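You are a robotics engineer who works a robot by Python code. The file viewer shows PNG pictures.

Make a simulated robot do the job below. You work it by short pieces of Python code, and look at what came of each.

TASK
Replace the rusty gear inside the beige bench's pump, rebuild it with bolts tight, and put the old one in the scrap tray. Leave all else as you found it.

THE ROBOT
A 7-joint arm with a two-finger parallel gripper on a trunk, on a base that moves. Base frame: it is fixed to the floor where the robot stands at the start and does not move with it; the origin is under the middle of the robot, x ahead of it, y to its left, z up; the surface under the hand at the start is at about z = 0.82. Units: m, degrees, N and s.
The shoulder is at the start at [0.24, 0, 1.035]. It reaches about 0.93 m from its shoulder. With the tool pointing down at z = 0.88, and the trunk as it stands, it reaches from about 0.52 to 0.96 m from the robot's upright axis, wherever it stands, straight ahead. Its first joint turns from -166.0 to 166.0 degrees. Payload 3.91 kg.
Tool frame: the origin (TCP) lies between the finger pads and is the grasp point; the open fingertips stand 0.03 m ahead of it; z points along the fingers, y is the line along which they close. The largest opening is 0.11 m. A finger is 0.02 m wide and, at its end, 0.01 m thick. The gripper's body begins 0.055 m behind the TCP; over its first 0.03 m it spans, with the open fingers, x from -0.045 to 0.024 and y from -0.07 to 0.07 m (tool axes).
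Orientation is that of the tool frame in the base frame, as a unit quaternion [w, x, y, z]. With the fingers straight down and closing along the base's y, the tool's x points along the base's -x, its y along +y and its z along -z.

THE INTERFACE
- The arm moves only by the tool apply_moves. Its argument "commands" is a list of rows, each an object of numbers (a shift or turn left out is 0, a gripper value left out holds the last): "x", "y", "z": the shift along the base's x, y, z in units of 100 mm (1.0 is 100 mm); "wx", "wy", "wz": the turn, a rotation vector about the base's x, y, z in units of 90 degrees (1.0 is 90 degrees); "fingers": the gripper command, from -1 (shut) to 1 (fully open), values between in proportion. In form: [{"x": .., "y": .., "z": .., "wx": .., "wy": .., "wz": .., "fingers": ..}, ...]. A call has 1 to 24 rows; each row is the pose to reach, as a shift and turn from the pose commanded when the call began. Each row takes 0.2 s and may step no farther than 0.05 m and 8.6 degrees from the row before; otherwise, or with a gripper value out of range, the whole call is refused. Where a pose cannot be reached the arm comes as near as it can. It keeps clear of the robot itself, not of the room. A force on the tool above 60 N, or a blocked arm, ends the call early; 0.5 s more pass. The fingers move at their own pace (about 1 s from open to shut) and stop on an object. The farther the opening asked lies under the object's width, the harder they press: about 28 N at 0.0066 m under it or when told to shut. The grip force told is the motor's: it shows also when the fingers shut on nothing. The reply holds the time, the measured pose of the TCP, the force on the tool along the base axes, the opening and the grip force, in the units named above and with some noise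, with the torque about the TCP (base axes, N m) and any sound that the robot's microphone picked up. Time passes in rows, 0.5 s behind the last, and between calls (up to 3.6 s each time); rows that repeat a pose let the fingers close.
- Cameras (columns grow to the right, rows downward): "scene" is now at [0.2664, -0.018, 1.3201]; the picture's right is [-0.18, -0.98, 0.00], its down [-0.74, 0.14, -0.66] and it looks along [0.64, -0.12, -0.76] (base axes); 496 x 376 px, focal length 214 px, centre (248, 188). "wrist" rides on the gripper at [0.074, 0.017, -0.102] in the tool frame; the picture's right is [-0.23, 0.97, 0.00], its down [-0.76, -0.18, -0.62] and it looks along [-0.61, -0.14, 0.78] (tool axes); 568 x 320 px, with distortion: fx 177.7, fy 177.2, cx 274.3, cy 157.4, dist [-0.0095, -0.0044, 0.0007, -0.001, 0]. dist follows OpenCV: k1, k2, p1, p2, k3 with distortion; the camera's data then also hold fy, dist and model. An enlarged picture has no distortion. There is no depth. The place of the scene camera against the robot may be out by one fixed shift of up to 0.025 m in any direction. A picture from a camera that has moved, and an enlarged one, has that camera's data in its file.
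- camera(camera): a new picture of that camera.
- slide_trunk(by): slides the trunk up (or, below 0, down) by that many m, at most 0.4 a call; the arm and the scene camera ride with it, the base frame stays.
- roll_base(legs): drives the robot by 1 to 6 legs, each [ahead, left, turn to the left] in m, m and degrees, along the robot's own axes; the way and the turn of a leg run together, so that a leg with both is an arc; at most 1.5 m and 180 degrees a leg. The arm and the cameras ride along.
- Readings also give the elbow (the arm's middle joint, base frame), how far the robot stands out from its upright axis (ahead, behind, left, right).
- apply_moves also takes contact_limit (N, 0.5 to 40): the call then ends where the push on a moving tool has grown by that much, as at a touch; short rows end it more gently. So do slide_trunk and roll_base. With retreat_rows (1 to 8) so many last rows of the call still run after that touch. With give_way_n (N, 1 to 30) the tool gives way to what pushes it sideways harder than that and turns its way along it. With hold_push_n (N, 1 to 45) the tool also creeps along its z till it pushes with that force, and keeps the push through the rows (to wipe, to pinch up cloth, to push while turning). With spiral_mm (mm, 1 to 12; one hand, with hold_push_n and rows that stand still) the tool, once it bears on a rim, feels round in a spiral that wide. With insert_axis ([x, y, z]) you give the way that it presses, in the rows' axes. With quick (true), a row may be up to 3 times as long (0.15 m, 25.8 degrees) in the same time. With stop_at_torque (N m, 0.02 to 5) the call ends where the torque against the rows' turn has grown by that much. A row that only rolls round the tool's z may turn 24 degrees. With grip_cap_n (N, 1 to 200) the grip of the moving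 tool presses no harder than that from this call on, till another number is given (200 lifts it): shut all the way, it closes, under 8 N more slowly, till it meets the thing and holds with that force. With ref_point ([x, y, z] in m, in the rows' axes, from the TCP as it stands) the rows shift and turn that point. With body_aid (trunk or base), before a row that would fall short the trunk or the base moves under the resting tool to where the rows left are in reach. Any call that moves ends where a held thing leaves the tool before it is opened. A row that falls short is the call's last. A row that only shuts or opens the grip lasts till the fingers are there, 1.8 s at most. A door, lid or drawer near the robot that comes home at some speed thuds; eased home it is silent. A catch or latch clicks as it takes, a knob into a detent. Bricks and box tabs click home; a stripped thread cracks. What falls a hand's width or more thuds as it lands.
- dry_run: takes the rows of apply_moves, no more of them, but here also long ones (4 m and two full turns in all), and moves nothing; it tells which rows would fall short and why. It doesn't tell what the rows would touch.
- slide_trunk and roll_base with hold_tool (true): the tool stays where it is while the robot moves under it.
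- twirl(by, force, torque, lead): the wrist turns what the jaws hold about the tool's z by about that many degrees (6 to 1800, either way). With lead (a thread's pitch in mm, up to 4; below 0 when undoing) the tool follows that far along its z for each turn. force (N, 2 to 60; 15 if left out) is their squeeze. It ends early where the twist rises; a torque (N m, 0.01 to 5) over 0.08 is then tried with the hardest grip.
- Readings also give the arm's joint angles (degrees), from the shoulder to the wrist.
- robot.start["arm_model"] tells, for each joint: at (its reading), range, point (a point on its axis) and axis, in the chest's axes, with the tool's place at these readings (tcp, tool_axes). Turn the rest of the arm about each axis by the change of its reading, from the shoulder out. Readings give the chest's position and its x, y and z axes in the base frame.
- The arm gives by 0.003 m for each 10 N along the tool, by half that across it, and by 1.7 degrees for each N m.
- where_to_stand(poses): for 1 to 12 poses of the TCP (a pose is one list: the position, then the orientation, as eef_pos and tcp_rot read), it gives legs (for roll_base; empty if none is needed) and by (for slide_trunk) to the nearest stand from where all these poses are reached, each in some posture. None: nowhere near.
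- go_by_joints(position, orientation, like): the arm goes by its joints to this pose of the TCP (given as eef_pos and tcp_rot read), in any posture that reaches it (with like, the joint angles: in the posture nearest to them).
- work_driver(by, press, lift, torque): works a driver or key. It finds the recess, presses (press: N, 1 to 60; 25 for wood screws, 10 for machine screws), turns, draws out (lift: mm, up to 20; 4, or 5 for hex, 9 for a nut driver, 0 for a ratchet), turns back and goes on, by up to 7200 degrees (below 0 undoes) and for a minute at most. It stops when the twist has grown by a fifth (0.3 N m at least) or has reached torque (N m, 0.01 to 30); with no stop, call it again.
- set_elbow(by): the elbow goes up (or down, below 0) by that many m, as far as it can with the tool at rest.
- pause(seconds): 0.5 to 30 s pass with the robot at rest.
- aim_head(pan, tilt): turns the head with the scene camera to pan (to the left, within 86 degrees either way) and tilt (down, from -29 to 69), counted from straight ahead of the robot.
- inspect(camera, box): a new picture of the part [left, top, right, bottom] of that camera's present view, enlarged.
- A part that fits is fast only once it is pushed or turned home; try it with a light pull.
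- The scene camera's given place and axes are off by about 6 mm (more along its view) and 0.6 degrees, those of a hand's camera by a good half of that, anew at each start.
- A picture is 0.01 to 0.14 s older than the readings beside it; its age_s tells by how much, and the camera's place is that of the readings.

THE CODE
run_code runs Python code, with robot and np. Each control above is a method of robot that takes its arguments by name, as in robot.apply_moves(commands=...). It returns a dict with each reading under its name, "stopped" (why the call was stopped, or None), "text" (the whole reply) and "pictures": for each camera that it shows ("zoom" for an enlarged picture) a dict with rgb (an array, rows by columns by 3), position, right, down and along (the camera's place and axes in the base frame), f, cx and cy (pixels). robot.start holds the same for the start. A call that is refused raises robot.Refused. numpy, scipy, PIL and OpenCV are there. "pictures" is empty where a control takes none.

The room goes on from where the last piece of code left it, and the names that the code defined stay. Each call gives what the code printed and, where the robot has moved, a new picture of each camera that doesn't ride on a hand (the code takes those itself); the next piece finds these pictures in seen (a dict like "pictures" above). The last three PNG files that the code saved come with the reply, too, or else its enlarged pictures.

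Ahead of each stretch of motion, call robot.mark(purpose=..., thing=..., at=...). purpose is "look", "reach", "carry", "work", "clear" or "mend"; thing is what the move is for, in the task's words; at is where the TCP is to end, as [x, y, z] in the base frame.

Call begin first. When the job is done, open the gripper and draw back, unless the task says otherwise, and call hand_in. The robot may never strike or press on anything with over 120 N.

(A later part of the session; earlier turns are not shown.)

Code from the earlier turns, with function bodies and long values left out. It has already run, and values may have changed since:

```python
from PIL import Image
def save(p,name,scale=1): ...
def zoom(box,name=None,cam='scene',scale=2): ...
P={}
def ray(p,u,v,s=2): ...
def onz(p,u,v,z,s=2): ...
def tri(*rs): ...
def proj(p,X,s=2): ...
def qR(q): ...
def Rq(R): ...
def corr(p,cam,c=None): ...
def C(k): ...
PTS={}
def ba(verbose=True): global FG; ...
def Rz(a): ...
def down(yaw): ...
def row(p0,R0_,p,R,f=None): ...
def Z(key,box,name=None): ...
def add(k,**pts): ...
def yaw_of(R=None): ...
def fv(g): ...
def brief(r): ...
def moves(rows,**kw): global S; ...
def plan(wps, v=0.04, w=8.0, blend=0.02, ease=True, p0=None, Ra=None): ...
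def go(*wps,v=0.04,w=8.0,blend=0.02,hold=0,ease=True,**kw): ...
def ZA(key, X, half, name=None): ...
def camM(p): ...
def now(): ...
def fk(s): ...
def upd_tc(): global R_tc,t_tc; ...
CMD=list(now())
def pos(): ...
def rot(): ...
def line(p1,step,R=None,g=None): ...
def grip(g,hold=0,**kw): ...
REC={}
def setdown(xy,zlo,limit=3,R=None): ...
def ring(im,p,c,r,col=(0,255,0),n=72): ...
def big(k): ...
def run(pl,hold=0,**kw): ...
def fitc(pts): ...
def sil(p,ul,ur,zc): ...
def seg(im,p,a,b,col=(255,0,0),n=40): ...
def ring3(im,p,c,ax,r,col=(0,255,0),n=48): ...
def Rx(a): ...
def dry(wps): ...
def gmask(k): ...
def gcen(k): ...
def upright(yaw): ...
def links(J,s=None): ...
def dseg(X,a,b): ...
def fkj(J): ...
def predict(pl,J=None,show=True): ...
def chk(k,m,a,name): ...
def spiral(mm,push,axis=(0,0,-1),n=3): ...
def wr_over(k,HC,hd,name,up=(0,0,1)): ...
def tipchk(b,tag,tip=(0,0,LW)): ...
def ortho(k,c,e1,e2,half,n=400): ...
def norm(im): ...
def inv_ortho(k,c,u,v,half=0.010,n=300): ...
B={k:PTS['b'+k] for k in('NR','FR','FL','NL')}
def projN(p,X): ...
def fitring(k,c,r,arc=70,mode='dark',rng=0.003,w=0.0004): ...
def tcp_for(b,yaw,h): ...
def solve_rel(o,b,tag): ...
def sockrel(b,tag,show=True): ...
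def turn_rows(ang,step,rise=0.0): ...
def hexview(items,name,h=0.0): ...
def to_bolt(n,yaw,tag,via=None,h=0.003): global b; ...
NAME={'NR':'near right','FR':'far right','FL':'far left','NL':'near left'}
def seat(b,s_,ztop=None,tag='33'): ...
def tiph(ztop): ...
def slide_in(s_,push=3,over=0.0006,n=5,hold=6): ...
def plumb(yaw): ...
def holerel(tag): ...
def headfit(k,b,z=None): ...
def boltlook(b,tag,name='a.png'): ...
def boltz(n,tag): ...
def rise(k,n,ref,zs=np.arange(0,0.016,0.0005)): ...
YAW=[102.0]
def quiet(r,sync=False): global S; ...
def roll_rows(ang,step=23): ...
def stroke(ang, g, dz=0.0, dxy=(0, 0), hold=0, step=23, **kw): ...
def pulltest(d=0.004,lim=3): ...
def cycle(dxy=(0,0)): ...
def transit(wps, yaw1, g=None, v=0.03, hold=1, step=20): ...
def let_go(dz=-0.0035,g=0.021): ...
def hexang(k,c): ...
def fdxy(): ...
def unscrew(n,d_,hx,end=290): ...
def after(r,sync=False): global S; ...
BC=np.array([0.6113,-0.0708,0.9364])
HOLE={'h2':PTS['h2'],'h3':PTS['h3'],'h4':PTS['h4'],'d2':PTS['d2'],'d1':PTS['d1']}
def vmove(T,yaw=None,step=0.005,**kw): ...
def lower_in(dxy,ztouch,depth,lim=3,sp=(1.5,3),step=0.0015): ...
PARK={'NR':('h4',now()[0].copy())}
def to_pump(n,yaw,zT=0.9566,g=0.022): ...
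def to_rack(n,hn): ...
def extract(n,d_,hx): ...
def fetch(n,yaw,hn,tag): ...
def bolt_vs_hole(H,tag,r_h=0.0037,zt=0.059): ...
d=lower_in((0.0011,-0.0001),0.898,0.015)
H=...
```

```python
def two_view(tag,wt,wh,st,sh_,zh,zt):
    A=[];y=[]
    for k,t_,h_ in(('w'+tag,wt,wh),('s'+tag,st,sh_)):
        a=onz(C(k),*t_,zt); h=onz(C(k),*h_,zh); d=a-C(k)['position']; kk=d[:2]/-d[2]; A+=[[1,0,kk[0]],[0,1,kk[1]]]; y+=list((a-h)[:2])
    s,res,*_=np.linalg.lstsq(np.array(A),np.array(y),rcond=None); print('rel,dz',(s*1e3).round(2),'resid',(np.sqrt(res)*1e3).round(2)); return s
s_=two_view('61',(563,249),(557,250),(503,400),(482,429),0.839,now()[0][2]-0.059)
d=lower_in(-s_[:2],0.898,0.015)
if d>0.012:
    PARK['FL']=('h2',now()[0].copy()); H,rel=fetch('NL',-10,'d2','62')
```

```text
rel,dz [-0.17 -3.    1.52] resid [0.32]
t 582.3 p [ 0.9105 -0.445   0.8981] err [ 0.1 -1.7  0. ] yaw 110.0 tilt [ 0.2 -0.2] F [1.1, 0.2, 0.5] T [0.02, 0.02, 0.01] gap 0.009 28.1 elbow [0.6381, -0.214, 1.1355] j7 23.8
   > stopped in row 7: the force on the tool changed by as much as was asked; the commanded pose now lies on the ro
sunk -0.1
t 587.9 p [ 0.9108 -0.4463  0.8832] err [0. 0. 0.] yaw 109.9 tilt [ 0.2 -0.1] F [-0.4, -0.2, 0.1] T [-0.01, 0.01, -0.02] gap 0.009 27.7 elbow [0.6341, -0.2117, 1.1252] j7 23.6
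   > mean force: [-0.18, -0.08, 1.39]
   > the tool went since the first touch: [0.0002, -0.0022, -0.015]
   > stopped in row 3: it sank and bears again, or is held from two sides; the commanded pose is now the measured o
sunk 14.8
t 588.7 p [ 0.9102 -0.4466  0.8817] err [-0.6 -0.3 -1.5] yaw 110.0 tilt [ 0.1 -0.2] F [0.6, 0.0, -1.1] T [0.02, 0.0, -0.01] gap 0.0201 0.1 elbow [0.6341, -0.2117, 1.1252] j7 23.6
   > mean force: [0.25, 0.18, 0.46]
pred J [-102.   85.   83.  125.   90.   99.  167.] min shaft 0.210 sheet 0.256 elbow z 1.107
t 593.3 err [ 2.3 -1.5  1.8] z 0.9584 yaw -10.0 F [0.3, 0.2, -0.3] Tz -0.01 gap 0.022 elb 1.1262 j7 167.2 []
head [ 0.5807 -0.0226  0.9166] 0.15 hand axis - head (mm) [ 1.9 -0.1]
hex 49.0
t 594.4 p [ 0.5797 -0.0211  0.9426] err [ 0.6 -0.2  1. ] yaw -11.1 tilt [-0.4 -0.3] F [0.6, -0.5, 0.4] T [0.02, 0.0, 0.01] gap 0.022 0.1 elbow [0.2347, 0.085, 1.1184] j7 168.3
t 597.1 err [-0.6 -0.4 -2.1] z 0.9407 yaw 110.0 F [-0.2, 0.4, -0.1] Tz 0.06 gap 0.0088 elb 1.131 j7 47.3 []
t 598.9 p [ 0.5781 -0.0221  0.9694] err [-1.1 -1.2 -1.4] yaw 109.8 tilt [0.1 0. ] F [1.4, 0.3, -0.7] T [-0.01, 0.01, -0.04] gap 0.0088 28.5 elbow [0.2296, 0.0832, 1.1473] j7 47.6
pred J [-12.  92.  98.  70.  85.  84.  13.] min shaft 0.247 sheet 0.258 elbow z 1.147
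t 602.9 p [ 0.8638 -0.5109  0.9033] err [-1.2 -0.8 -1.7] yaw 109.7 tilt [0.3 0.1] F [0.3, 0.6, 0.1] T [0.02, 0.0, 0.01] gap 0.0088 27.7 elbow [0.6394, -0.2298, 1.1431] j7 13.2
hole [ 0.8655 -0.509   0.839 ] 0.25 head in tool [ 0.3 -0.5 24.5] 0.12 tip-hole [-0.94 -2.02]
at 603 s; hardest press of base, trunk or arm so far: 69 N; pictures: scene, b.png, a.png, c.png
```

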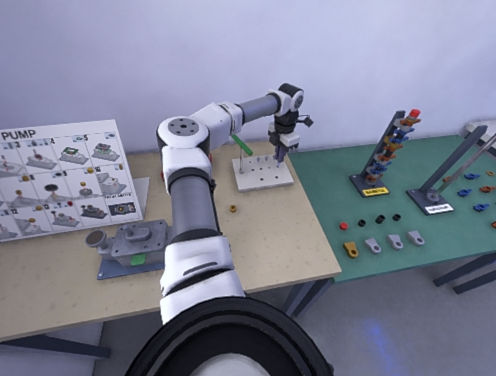

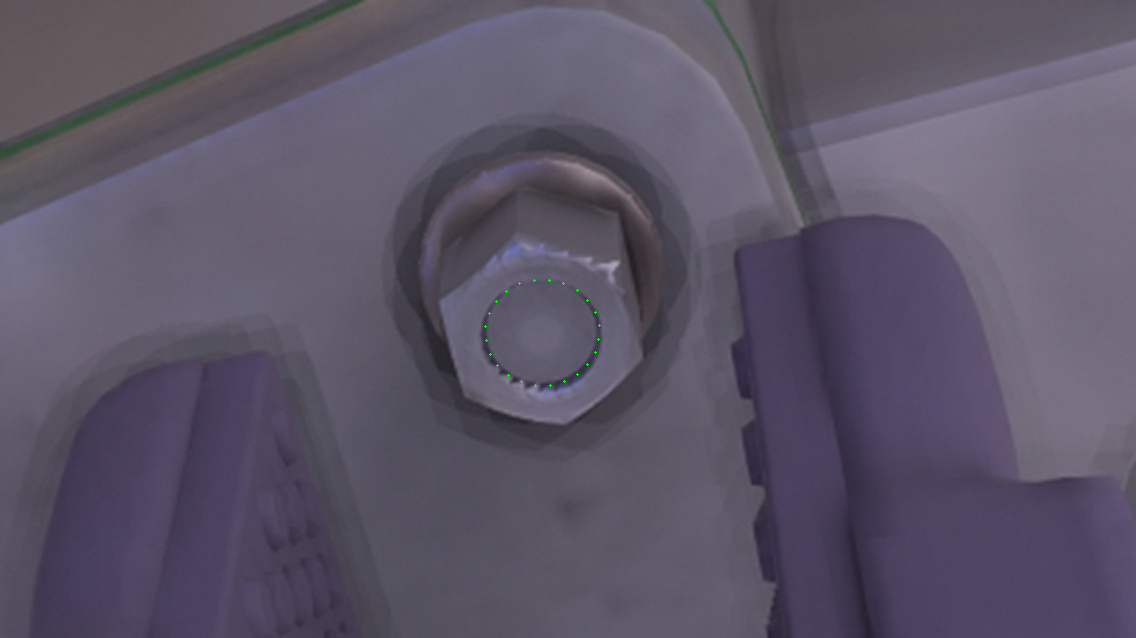

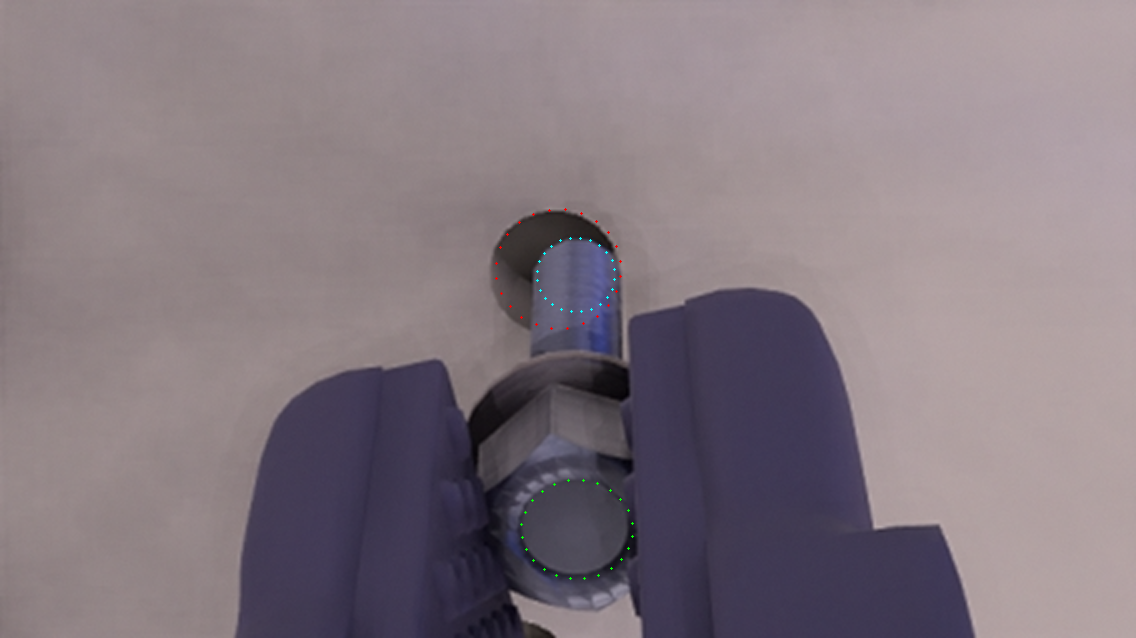

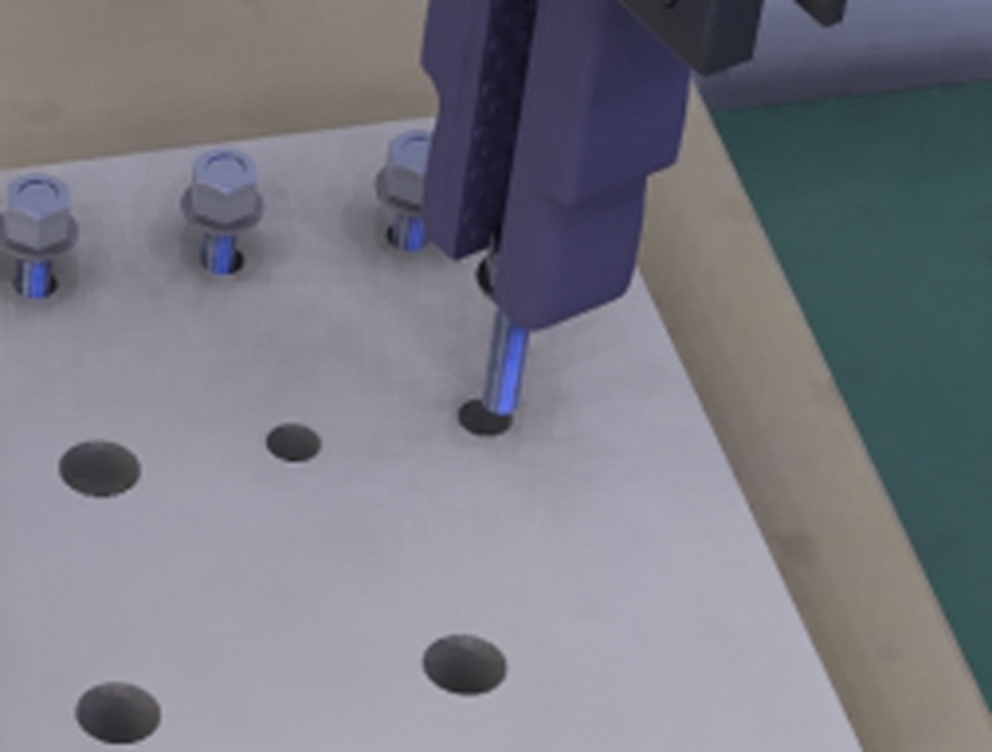

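```python
d=lower_in((0.0008,0.0015),0.898,0.015)
if d>0.011:
    PARK['NL']=('d2',now()[0].copy())
    robot.mark(purpose='reach',thing='pump cover, by its boss',at=list(BC))
    grip(0.02)
    transit([pos()+[0,0,0.045],[0.79,-0.49,0.985],[0.66,-0.25,1.01],BC+[0,-0.012,0.075],BC+[0,0,0.04],BC+[0,0,0.022]],90,g=0.042,v=0.045)
    Z('w63',[180,20,380,170],'a.png'); ZA('s63',[0.89,-0.47,0.85],25,'b.png')
    for n in('dowelhole',): print(fitring('w63',PTS[n],0.0044,180,mode='hole',rng=0.003,w=0.0003),PTS[n])
```

```text
t 605.5 p [ 0.8647 -0.5094  0.8913] err [-1.1 -0.8  0. ] yaw 109.8 tilt [0.3 0.1] F [0.8, 0.6, 0.7] T [-0.04, -0.01, -0.06] gap 0.0088 28.3 elbow [0.6382, -0.2298, 1.1396] j7 13.4
   > stopped in row 11: the force on the tool changed by as much as was asked; the commanded pose now lies on the r
sunk 6.7
at 606 s; hardest press of base, trunk or arm so far: 69 N; pictures: scene
```

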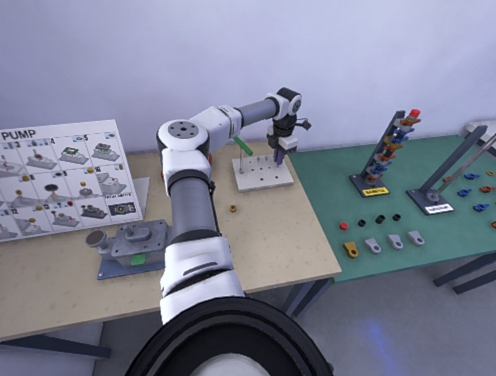

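```python
PARK['NL']=('d2',now()[0].copy())
robot.mark(purpose='clear',thing='near left cover bolt standing in the rack',at=list(pos()+[0,0,0.04]))
grip(0.02)
ZA('w63',H+[0,0,0.02],40,'a.png'); ZA('s63',H+[0,0,0.012],21,'b.png');
```

```text
t 606.3 p [ 0.8651 -0.5076  0.892 ] err [-0.7  1.   0.7] yaw 109.9 tilt [0.2 0. ] F [0.4, 0.3, -0.5] T [0.01, -0.01, -0.03] gap 0.0201 0.0 elbow [0.6401, -0.23, 1.1374] j7 13.4
   > mean force: [0.41, -0.28, 0.42]
at 606 s; hardest press of base, trunk or arm so far: 69 N; pictures: scene, a.png, b.png
```

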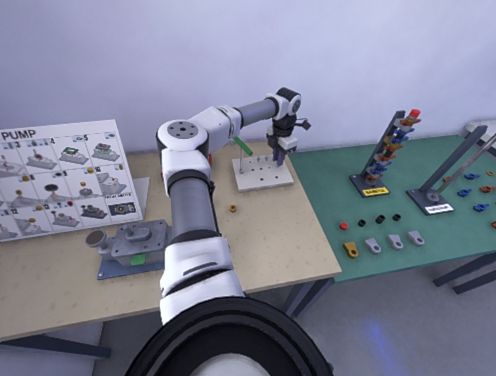

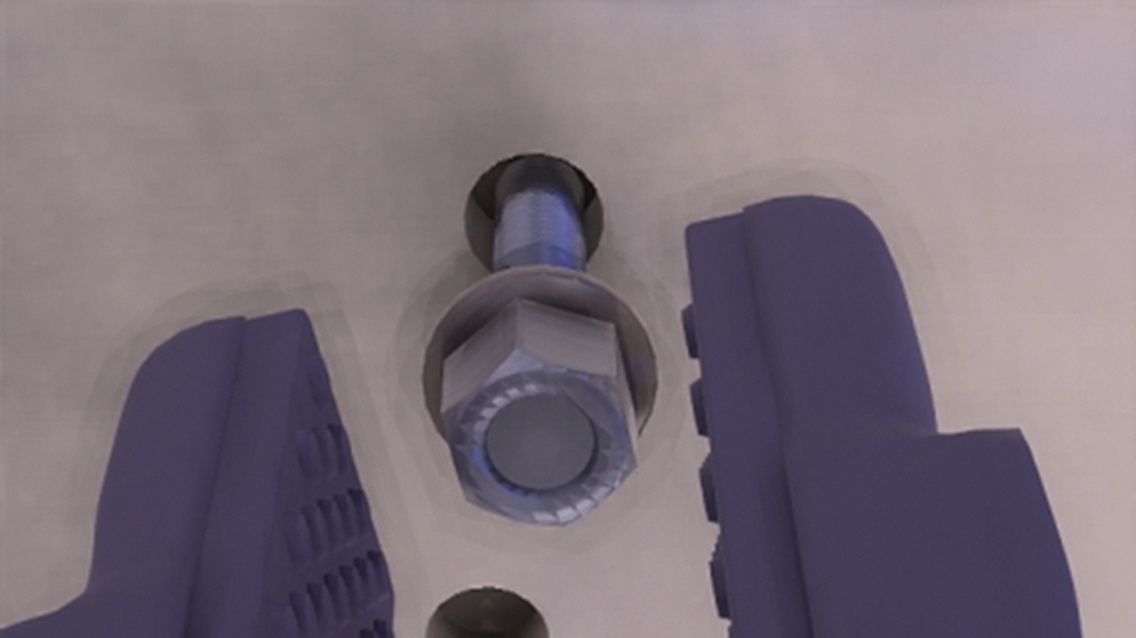

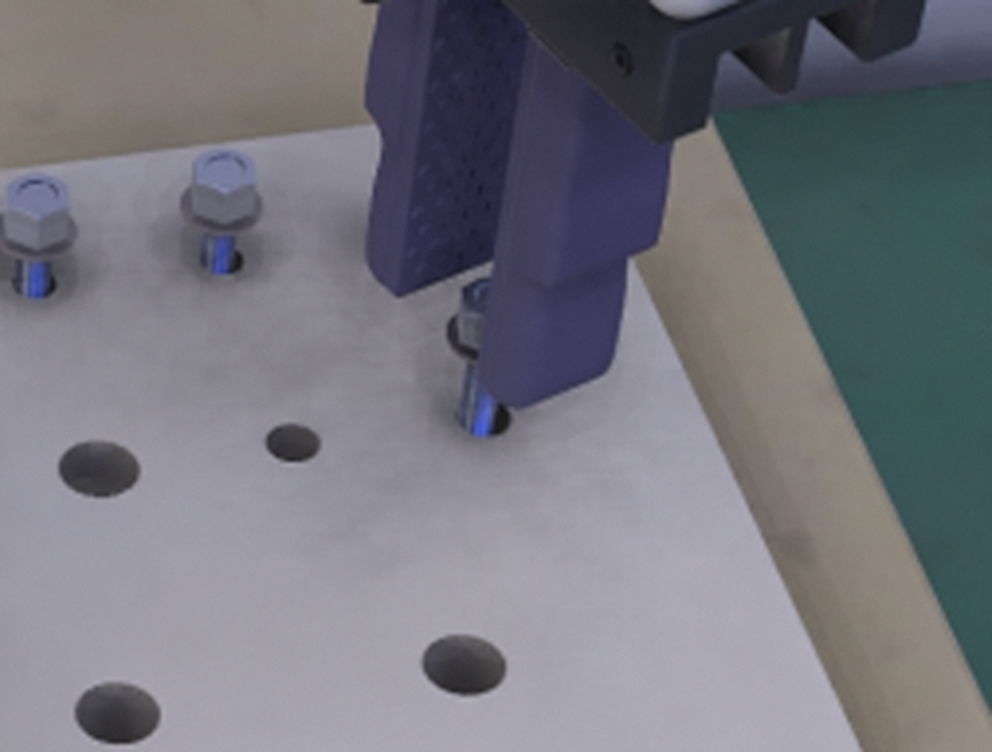

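```python
robot.mark(purpose='reach',thing='pump cover, by its boss',at=list(BC))
transit([pos()+[0,0,0.045],[0.79,-0.49,0.985],[0.66,-0.25,1.01],BC+[0,-0.012,0.075],BC+[0,0,0.05],BC+[0,0,0.022]],90.5,g=0.042,v=0.045)
Z('w64',[180,20,380,170],'a.png'); ZA('s64',[0.89,-0.47,0.85],25,'b.png')
c,sc=fitring('w64',PTS['dowelhole'],0.0044,180,mode='hole',rng=0.003,w=0.0003); print(c,sc,PTS['dowelhole'])
e=(now()[0]-(c-PTS['dowelhole']))-pos(); print('true err',e)
```

```text
pred J [-95.  94.  88. 126.  85.  90.  58.] min shaft 0.207 sheet 0.243 elbow z 1.157
t 610.0 err [ 0.1  1.  -2.2] z 0.9562 yaw 90.8 F [-0.5, -0.4, 0.0] Tz 0.0 gap 0.0418 elb 1.1526 j7 58.0 []
[ 0.5779 -0.0889  0.9042] 0.25 [ 0.5784 -0.0884  0.9042]
true err [ 0.0006  0.0015 -0.0022]
at 610 s; hardest press of base, trunk or arm so far: 69 N; pictures: scene, a.png, b.png
```

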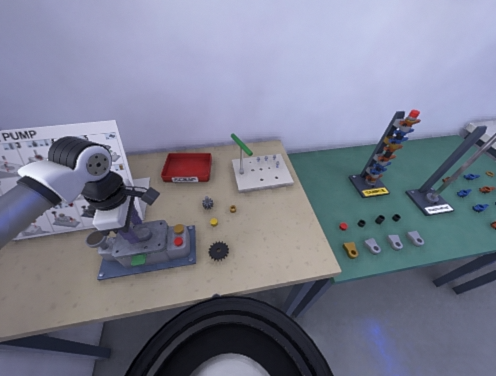

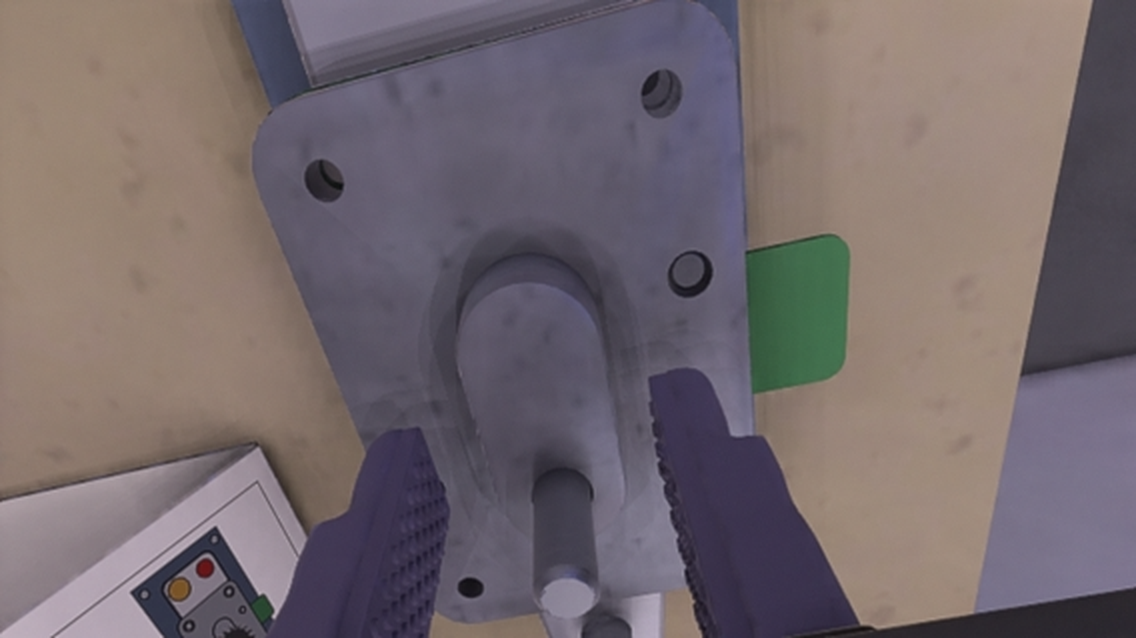

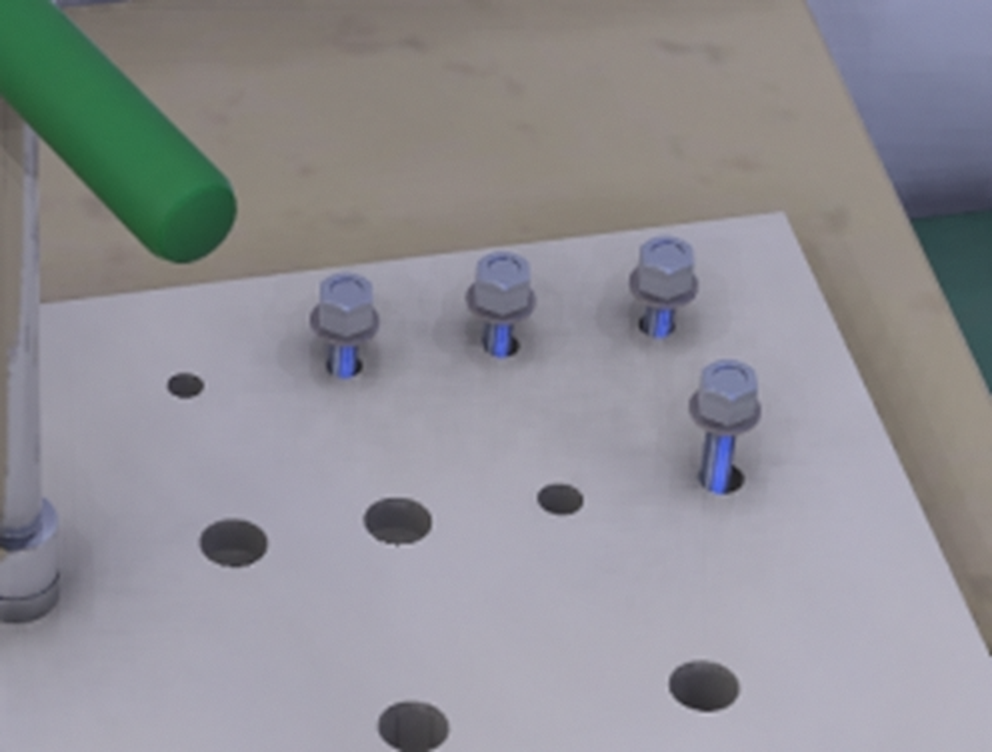

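```python
CMD[0]=CMD[0]+[0.0002,0.0006,-0.0008]
vmove(BC,90.4,step=0.007)
grip(0,hold=2)
REC['cov_from']=(now(),pos().copy(),rot()); Z('w65',[180,20,380,170])
robot.mark(purpose='work',thing='pump cover: lift off',at=list(BC+[0,0,0.078]))
run(line(BC+[0,0,0.025],0.003),hold=2,contact_limit=16)
Z('w66',[180,20,380,170],'a.png'); ZA('s66',[0.611,-0.07,0.91],45,'b.png');
```

```text
t 611.1 p [ 0.6101 -0.0721  0.9373] err [-1.2 -1.3  0.9] yaw 90.2 tilt [-0.2  0. ] F [-0.8, -0.5, -0.3] T [0.02, -0.03, -0.01] gap 0.0418 0.1 elbow [0.2842, 0.0873, 1.1416] j7 58.0
t 612.3 p [ 0.6101 -0.0722  0.9373] err [-1.2 -1.4  0.9] yaw 90.4 tilt [-0.2  0. ] F [-0.2, 0.5, -0.1] T [0.01, -0.02, 0.08] gap 0.027 27.1 elbow [0.2842, 0.0873, 1.1416] j7 57.8
   > mean force: [0.21, 0.07, -0.17]
t 614.7 p [ 0.6111 -0.0712  0.9628] err [-0.2 -0.4  1.4] yaw 90.3 tilt [-0.1  0.1] F [-0.7, -0.3, -4.1] T [0.03, 0.02, 0.01] gap 0.027 27.9 elbow [0.285, 0.0858, 1.1542] j7 58.1
   > mean force: [-0.9, 0.29, -3.61]
at 615 s; hardest press of base, trunk or arm so far: 69 N; pictures: scene, a.png, b.png
```

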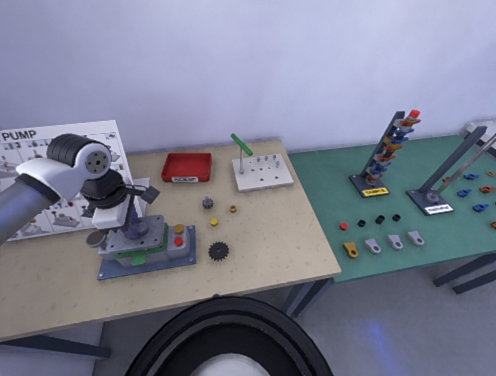

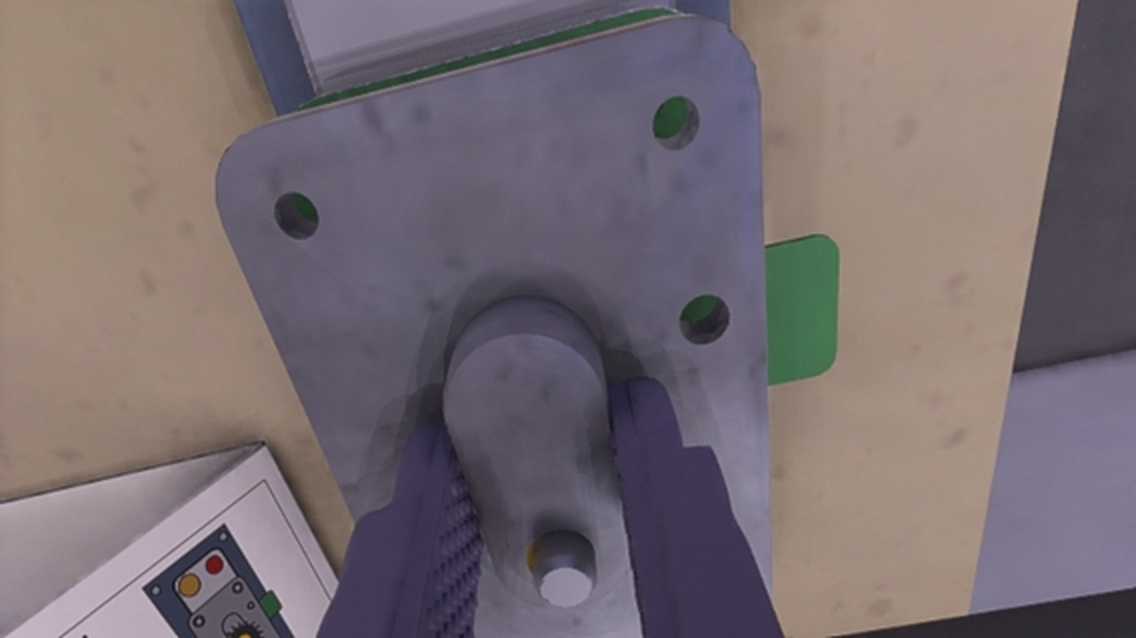

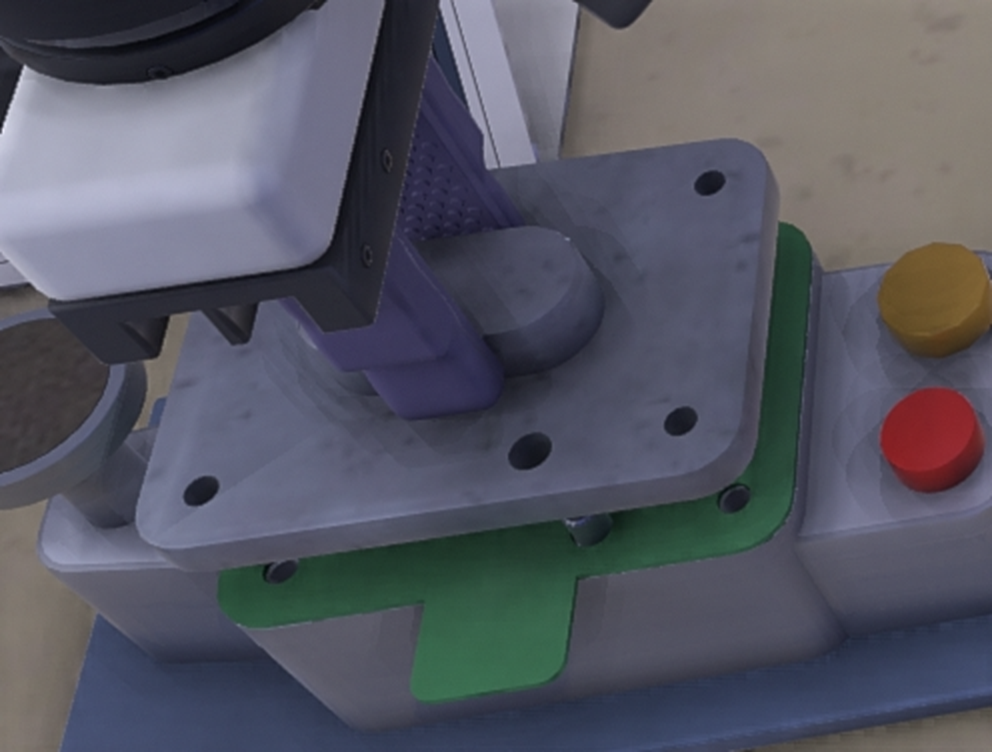

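```python
P['s_now']=robot.camera(camera='scene')['pictures']['scene']
print('sheet top corner',tri(ray(C('s_all'),214,72,1),ray(C('w2_pump'),0,0)) if False else tri(ray(C('s_all'),214,72,1),ray(C('s_now'),117,121,1)))
r=run(line(BC+[0,0,0.075],0.005),contact_limit=5)
Z('w67',[180,20,380,170]); ZA('s67',[0.611,-0.07,0.91],45,'b.png')
if not r['stopped']:
    CP=np.array([0.755,-0.138,0.82+0.9365-0.894])
    robot.mark(purpose='carry',thing='pump cover: set aside on the bench',at=list(CP))
    pl=plan([(BC+[0,0,0.085],),([0.745,-0.135,1.0],),(CP+[0,0,0.008],)],blend=0.03,v=0.035); predict(pl); run(pl)
    run(line(CP-[0,0,0.008],0.0015),contact_limit=6)
    REC['cov_at']=(now(),pos().copy()); Z('w68',[180,20,380,170],'c.png'); ZA('s68',[0.611,-0.07,0.9],30,'a.png')
```

```text
sheet top corner (array([ 0.8685, -0.0379,  1.0842]), [np.float64(1.7), np.float64(1.7)])
t 617.1 p [ 0.6112 -0.0713  1.0119] err [-0.1 -0.5  0.5] yaw 90.4 tilt [-0.1  0. ] F [-0.4, -0.2, -2.8] T [0.0, 0.0, -0.02] gap 0.027 28.1 elbow [0.2861, 0.0868, 1.1806] j7 58.4
pred J [-68.  88.  98. 104.  94.  83.  53.] min shaft 0.139 sheet 0.125 elbow z 1.122
t 619.7 p [ 0.7548 -0.1397  0.8719] err [-0.2 -1.7  1.4] yaw 90.3 tilt [-0.1  0.1] F [0.0, -0.1, -3.3] T [-0.03, 0.02, 0.02] gap 0.027 27.8 elbow [0.4468, 0.0464, 1.117] j7 52.7
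t 621.5 p [ 0.7547 -0.1392  0.8658] err [-0.3 -1.2  0. ] yaw 90.3 tilt [-0.1  0.1] F [-0.2, 0.7, -2.9] T [-0.02, -0.01, 0.0] gap 0.027 27.7 elbow [0.4467, 0.0464, 1.1127] j7 52.8
   > stopped in row 6: the force on the tool changed by as much as was asked; the commanded pose now lies on the ro
at 621 s; hardest press of base, trunk or arm so far: 69 N; pictures: scene, b.png, c.png, a.png
```

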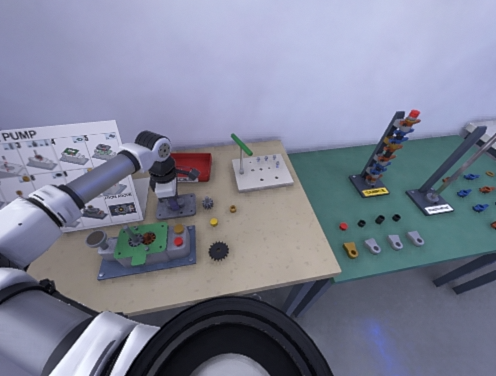

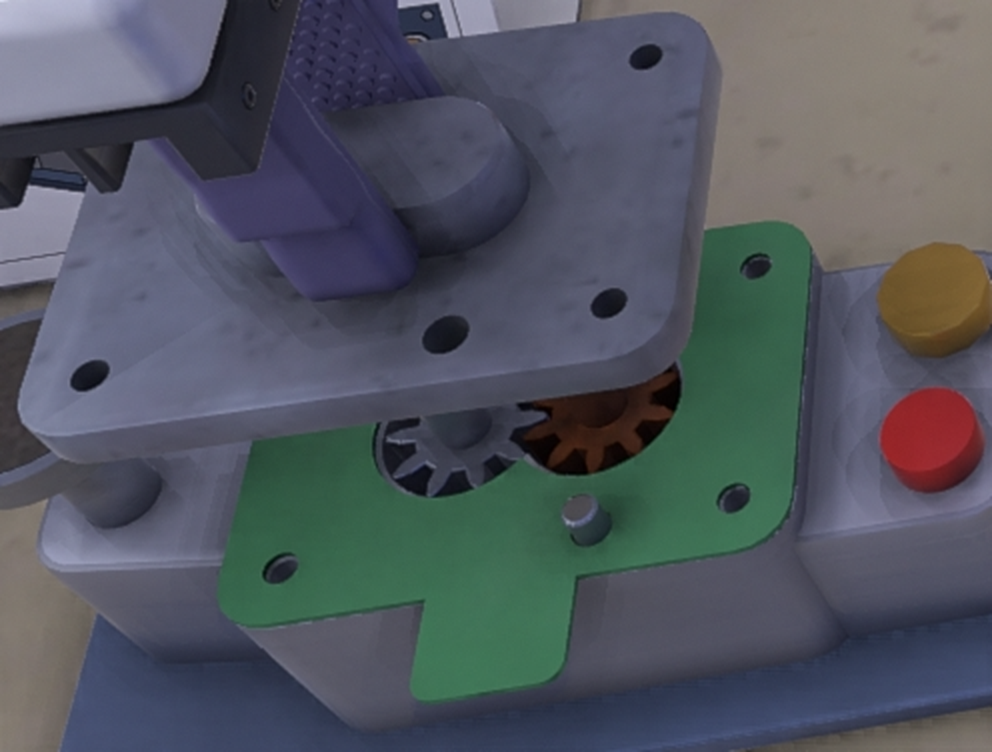

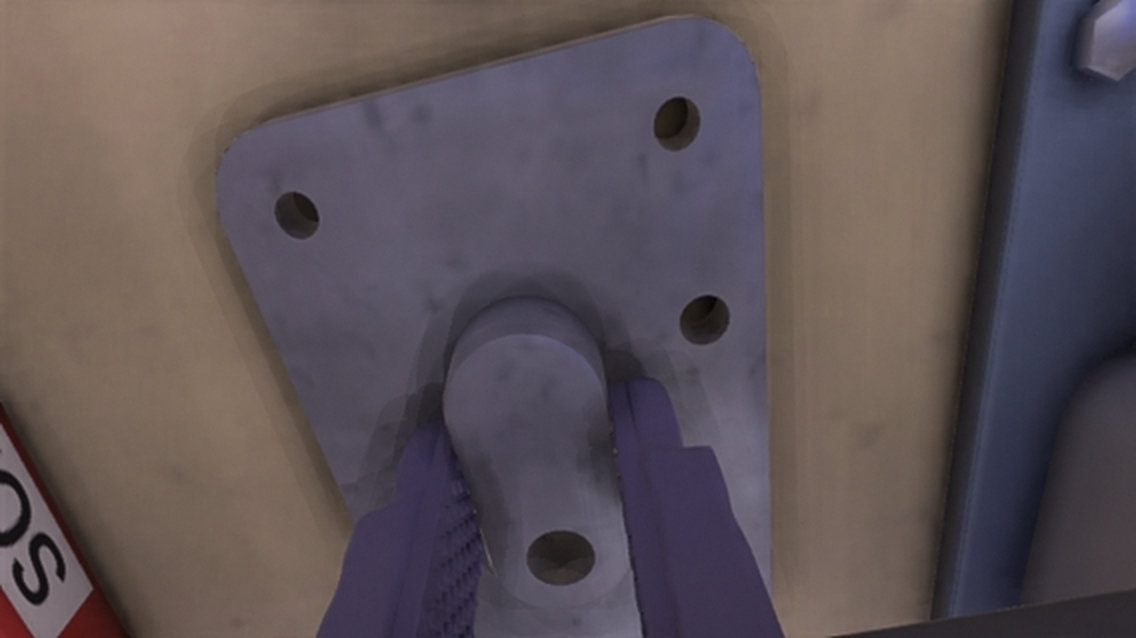

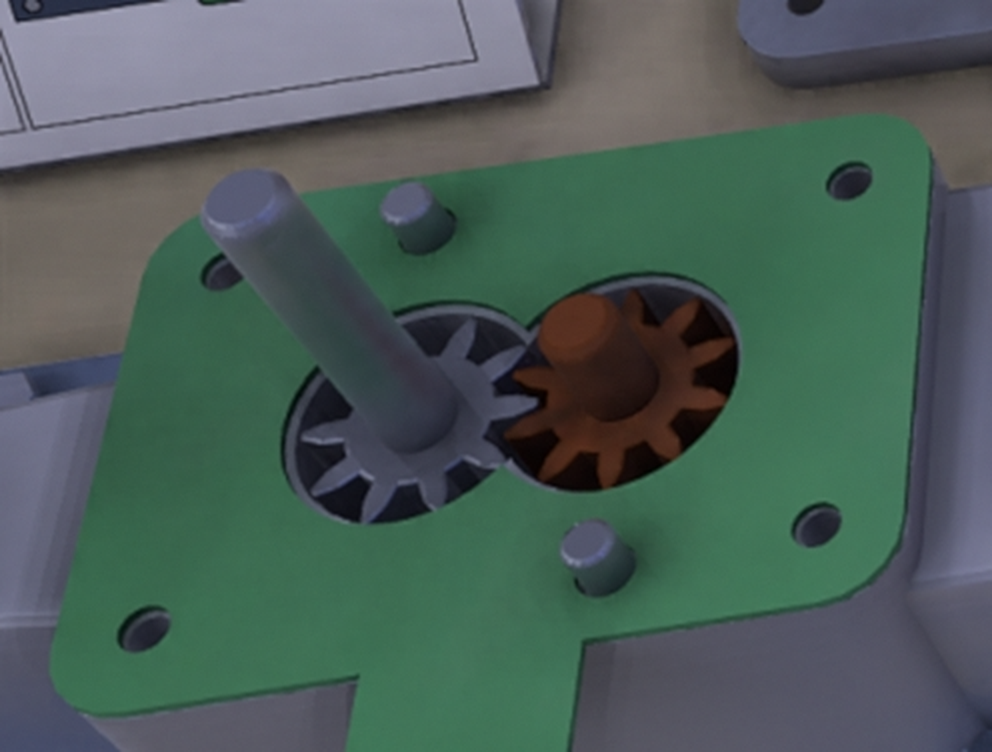

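```python
OG=np.array([0.6111,-0.0862,0.906])
robot.mark(purpose='reach',thing='rusty gear, by its stub',at=[OG[0],OG[1],0.9235])
grip(0.04)
pl=plan([(pos()+[0,0,0.04],),([0.73,-0.132,0.975],None,0.022),([0.625,-0.10,0.985],down(90)),([OG[0],OG[1],0.975],),([OG[0],OG[1],0.952],)],blend=0.025,v=0.035); predict(pl); run(pl,hold=1); YAW[0]=90
ZA('w69',[0.611,-0.075,0.895],62,'a.png'); ZA('s69',[0.611,-0.07,0.9],30,'b.png'); ZA('s69g',[0.743,-0.241,0.845],21,'c.png');
```

```text
t 622.2 p [ 0.7547 -0.1392  0.8658] err [-0.3 -1.2  0. ] yaw 90.3 tilt [-0.1  0.1] F [-0.8, -0.1, 0.4] T [0.0, 0.03, 0.0] gap 0.0394 0.1 elbow [0.4467, 0.0464, 1.1127] j7 52.8
   > mean force: [-0.12, -0.18, -0.67]
pred J [-93.  94.  89. 128.  86.  89.  56.] min shaft 0.151 sheet 0.129 elbow z 1.130
t 624.6 p [ 0.6115 -0.0869  0.9527] err [ 0.4 -0.7  0.7] yaw 90.3 tilt [0.  0.1] F [-0.4, -0.4, -0.1] T [0.02, -0.02, -0.03] gap 0.0217 0.1 elbow [0.294, 0.0835, 1.1545] j7 55.4
at 625 s; hardest press of base, trunk or arm so far: 69 N; pictures: scene, a.png, b.png, c.png
```

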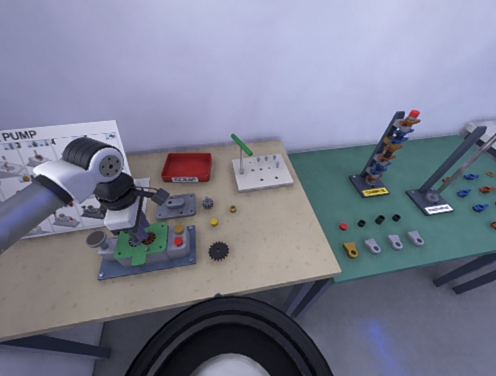

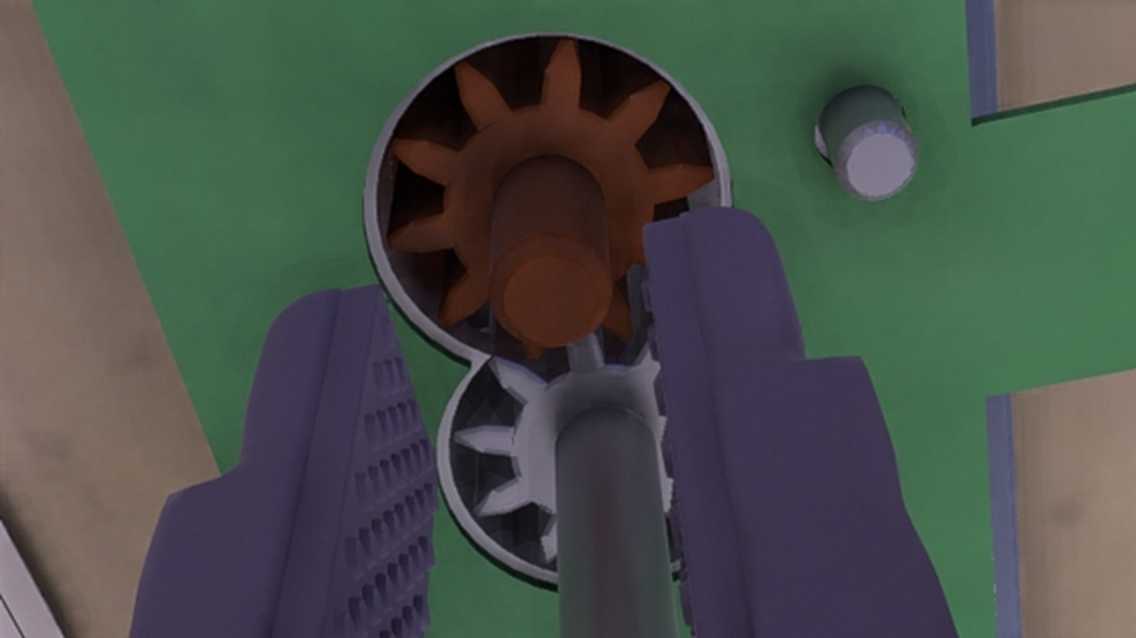

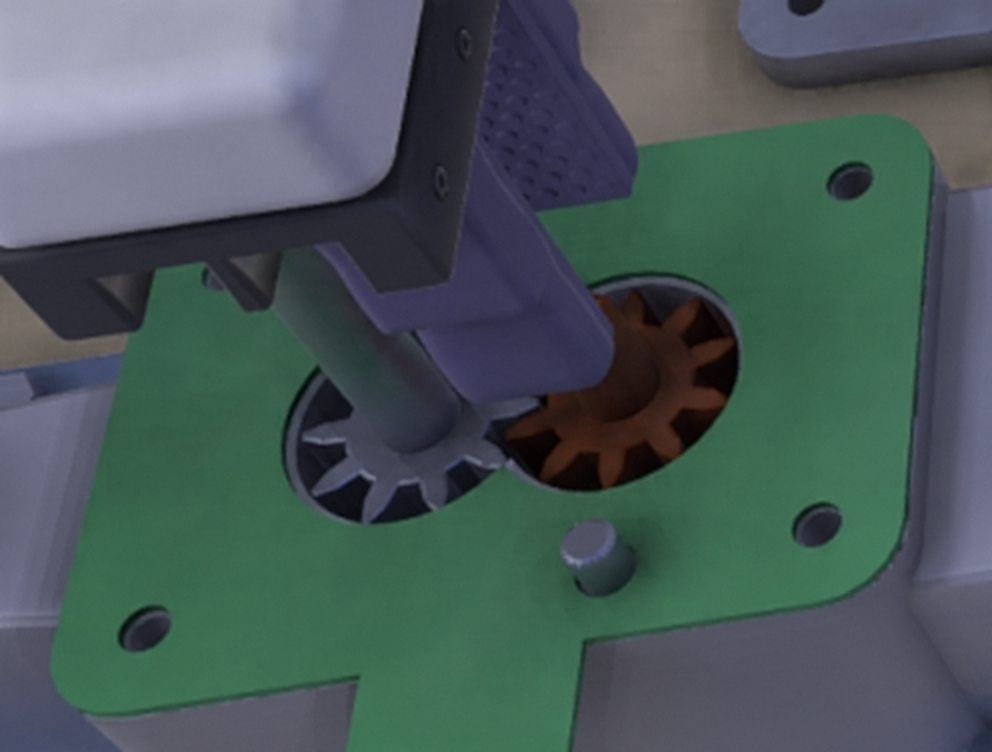

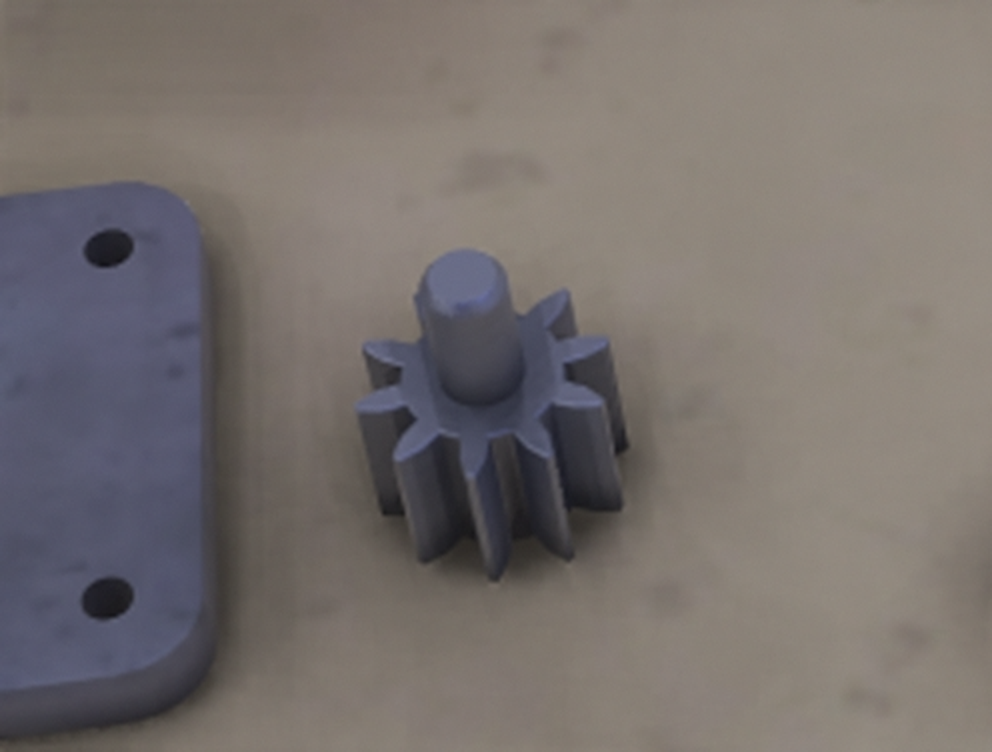

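```python
def gearfit(k,pts,z,N=10):
    X=np.array([onz(C(k),u,v,z) for u,v in pts]); c,r=fitc(X); a=np.arctan2(*(X[:,:2]-c).T[::-1]); ph=np.degrees(np.angle(np.exp(1j*N*a).mean()))/N
    print(k,'z',z,'c',c,'r %.4f'%r,'phase %.1f'%(ph%36),'spread',np.round((np.degrees(a)-ph+18)%36-18,1)); return c,r,ph%36
ow=[(567,40),(668,84),(713,174),(462,64),(394,146),(389,243),(443,323),(533,357)]; os_=[(631,290),(698,298),(733,340),(726,403),(679,459),(607,487),(540,479),(505,436),(514,374)]
for z in(0.889,0.891): gearfit('w69',ow,z); gearfit('s68',os_,z)
print('old stub top',tri(ray(C('w69'),552,297),ray(C('s68'),578,327)))
ns=[(567,291),(608,339),(603,403),(548,454),(472,473),(398,459),(357,406),(364,344),(416,295)]; nw=[(229,331),(312,250),(479,237),(641,302),(738,413),(735,521),(648,586),(246,441)]
for z in(0.844,0.846): gearfit('s69g',ns,z); gearfit('w6_gear',nw,z)
gearfit('w6_gear',[(458,45),(595,36),(740,98),(819,199),(378,120)],0.820)
print('new stub top',tri(ray(C('s69g'),464,277),ray(C('w_gear'),468,241),ray(C('s_gear'),765,517)))
dr=[(302,438),(311,489),(368,522),(440,507),(500,464),(538,401),(524,346),(471,320)]; gearfit('s68',dr,0.890)
```

```text
w69 z 0.889 c [ 0.6107 -0.0854] r 0.0177 phase 35.6 spread [ 0.3 -0.4  0.1 -0.3  0.5 -0.   0.  -0.1]
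s68 z 0.889 c [ 0.6118 -0.0853] r 0.0177 phase 36.0 spread [ 1.2 -0.2 -0.  -1.3 -0.3 -0.1 -0.3  0.5  0.5]
w69 z 0.891 c [ 0.6106 -0.0862] r 0.0175 phase 35.6 spread [ 0.3 -0.4  0.1 -0.3  0.5 -0.   0.  -0.1]
s68 z 0.891 c [ 0.6106 -0.0861] r 0.0177 phase 36.0 spread [ 1.2 -0.2 -0.  -1.3 -0.3 -0.1 -0.3  0.5  0.5]
old stub top (array([ 0.6107, -0.0859,  0.9103]), [np.float64(0.2), np.float64(0.2)])
s69g z 0.844 c [ 0.7444 -0.2396] r 0.0176 phase 27.5 spread [-0.6 -0.3 -0.9 -0.8  0.2  1.  -0.2  0.3  1.3]
w6_gear z 0.844 c [ 0.7434 -0.239 ] r 0.0177 phase 27.4 spread [-0.2  0.9 -0.2  0.5  0.2 -0.4  0.5 -1.4]
s69g z 0.846 c [ 0.7428 -0.2398] r 0.0175 phase 27.5 spread [-0.6 -0.3 -0.9 -0.8  0.2  1.  -0.2  0.3  1.3]
w6_gear z 0.846 c [ 0.7417 -0.2406] r 0.0173 phase 27.4 spread [-0.2  0.9 -0.2  0.5  0.2 -0.4  0.5 -1.4]
w6_gear z 0.82 c [ 0.743  -0.2392] r 0.0176 phase 27.4 spread [-0.8  0.8  0.2  1.5 -1.8]
new stub top (array([ 0.744 , -0.2399,  0.8644]), [np.float64(0.7), np.float64(0.7), np.float64(0.7)])
s68 z 0.89 c [ 0.6113 -0.0552] r 0.0176 phase 17.6 spread [ 1.9 -1.9  1.9  0.8 -1.5 -0.7 -0.6  0. ]
at 625 s; hardest press of base, trunk or arm so far: 69 N; pictures: none, as the robot has not moved
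```

```python
G0=np.array([0.6108,-0.0858,0.9245])
vmove(G0,90,step=0.008)
grip(0,hold=1)
REC['og_from']=now()
robot.mark(purpose='work',thing='rusty gear: draw out of the pump',at=list(G0+[0,0,0.035]))
r=vmove(G0+[0,0,0.034],step=0.004,contact_limit=10)
ZA('w70',[0.611,-0.075,0.895],62,'a.png'); ZA('s70',[0.611,-0.07,0.9],30,'b.png')
TR=np.array([0.912,-0.19,0.823+0.0585])
pl=plan([(pos()+[0,0,0.03],),([0.68,-0.125,0.985],),([0.90,-0.187,0.96],),(TR+[0,0,0.008],)],blend=0.03); J=predict(pl); print(dseg(np.array([0.8685,-0.038,1.084]),*fkj(J)[2][4:6]))
```

```text
t 625.8 p [ 0.6112 -0.086   0.9246] err [ 0.4 -0.2  0.1] yaw 90.3 tilt [ 0. -0.] F [0.6, -0.2, -0.7] T [-0.01, -0.01, -0.01] gap 0.0217 0.0 elbow [0.2938, 0.0886, 1.1419] j7 55.2
t 626.8 p [ 0.6111 -0.0861  0.9246] err [ 0.3 -0.3  0.1] yaw 90.3 tilt [-0. -0.] F [-1.5, 0.0, 0.6] T [-0.02, 0.02, 0.01] gap 0.0109 27.8 elbow [0.2938, 0.0886, 1.1419] j7 55.2
   > mean force: [-0.71, -0.07, 0.26]
t 629.0 p [ 0.61   -0.0846  0.9583] err [-0.8  1.2 -0.2] yaw 90.4 tilt [-0.1  0.1] F [0.1, -1.2, -0.8] T [0.03, 0.01, 0.04] gap 0.0109 28.3 elbow [0.2919, 0.0849, 1.1581] j7 55.7
pred J [-41.  89.  95.  67.  89.  85.  64.] min shaft 0.166 sheet 0.107 elbow z 1.126
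(np.float64(0.11894890892788187), array([ 0.8184, -0.144 ,  1.1039]))
at 629 s; hardest press of base, trunk or arm so far: 69 N; pictures: scene, a.png, b.png
```

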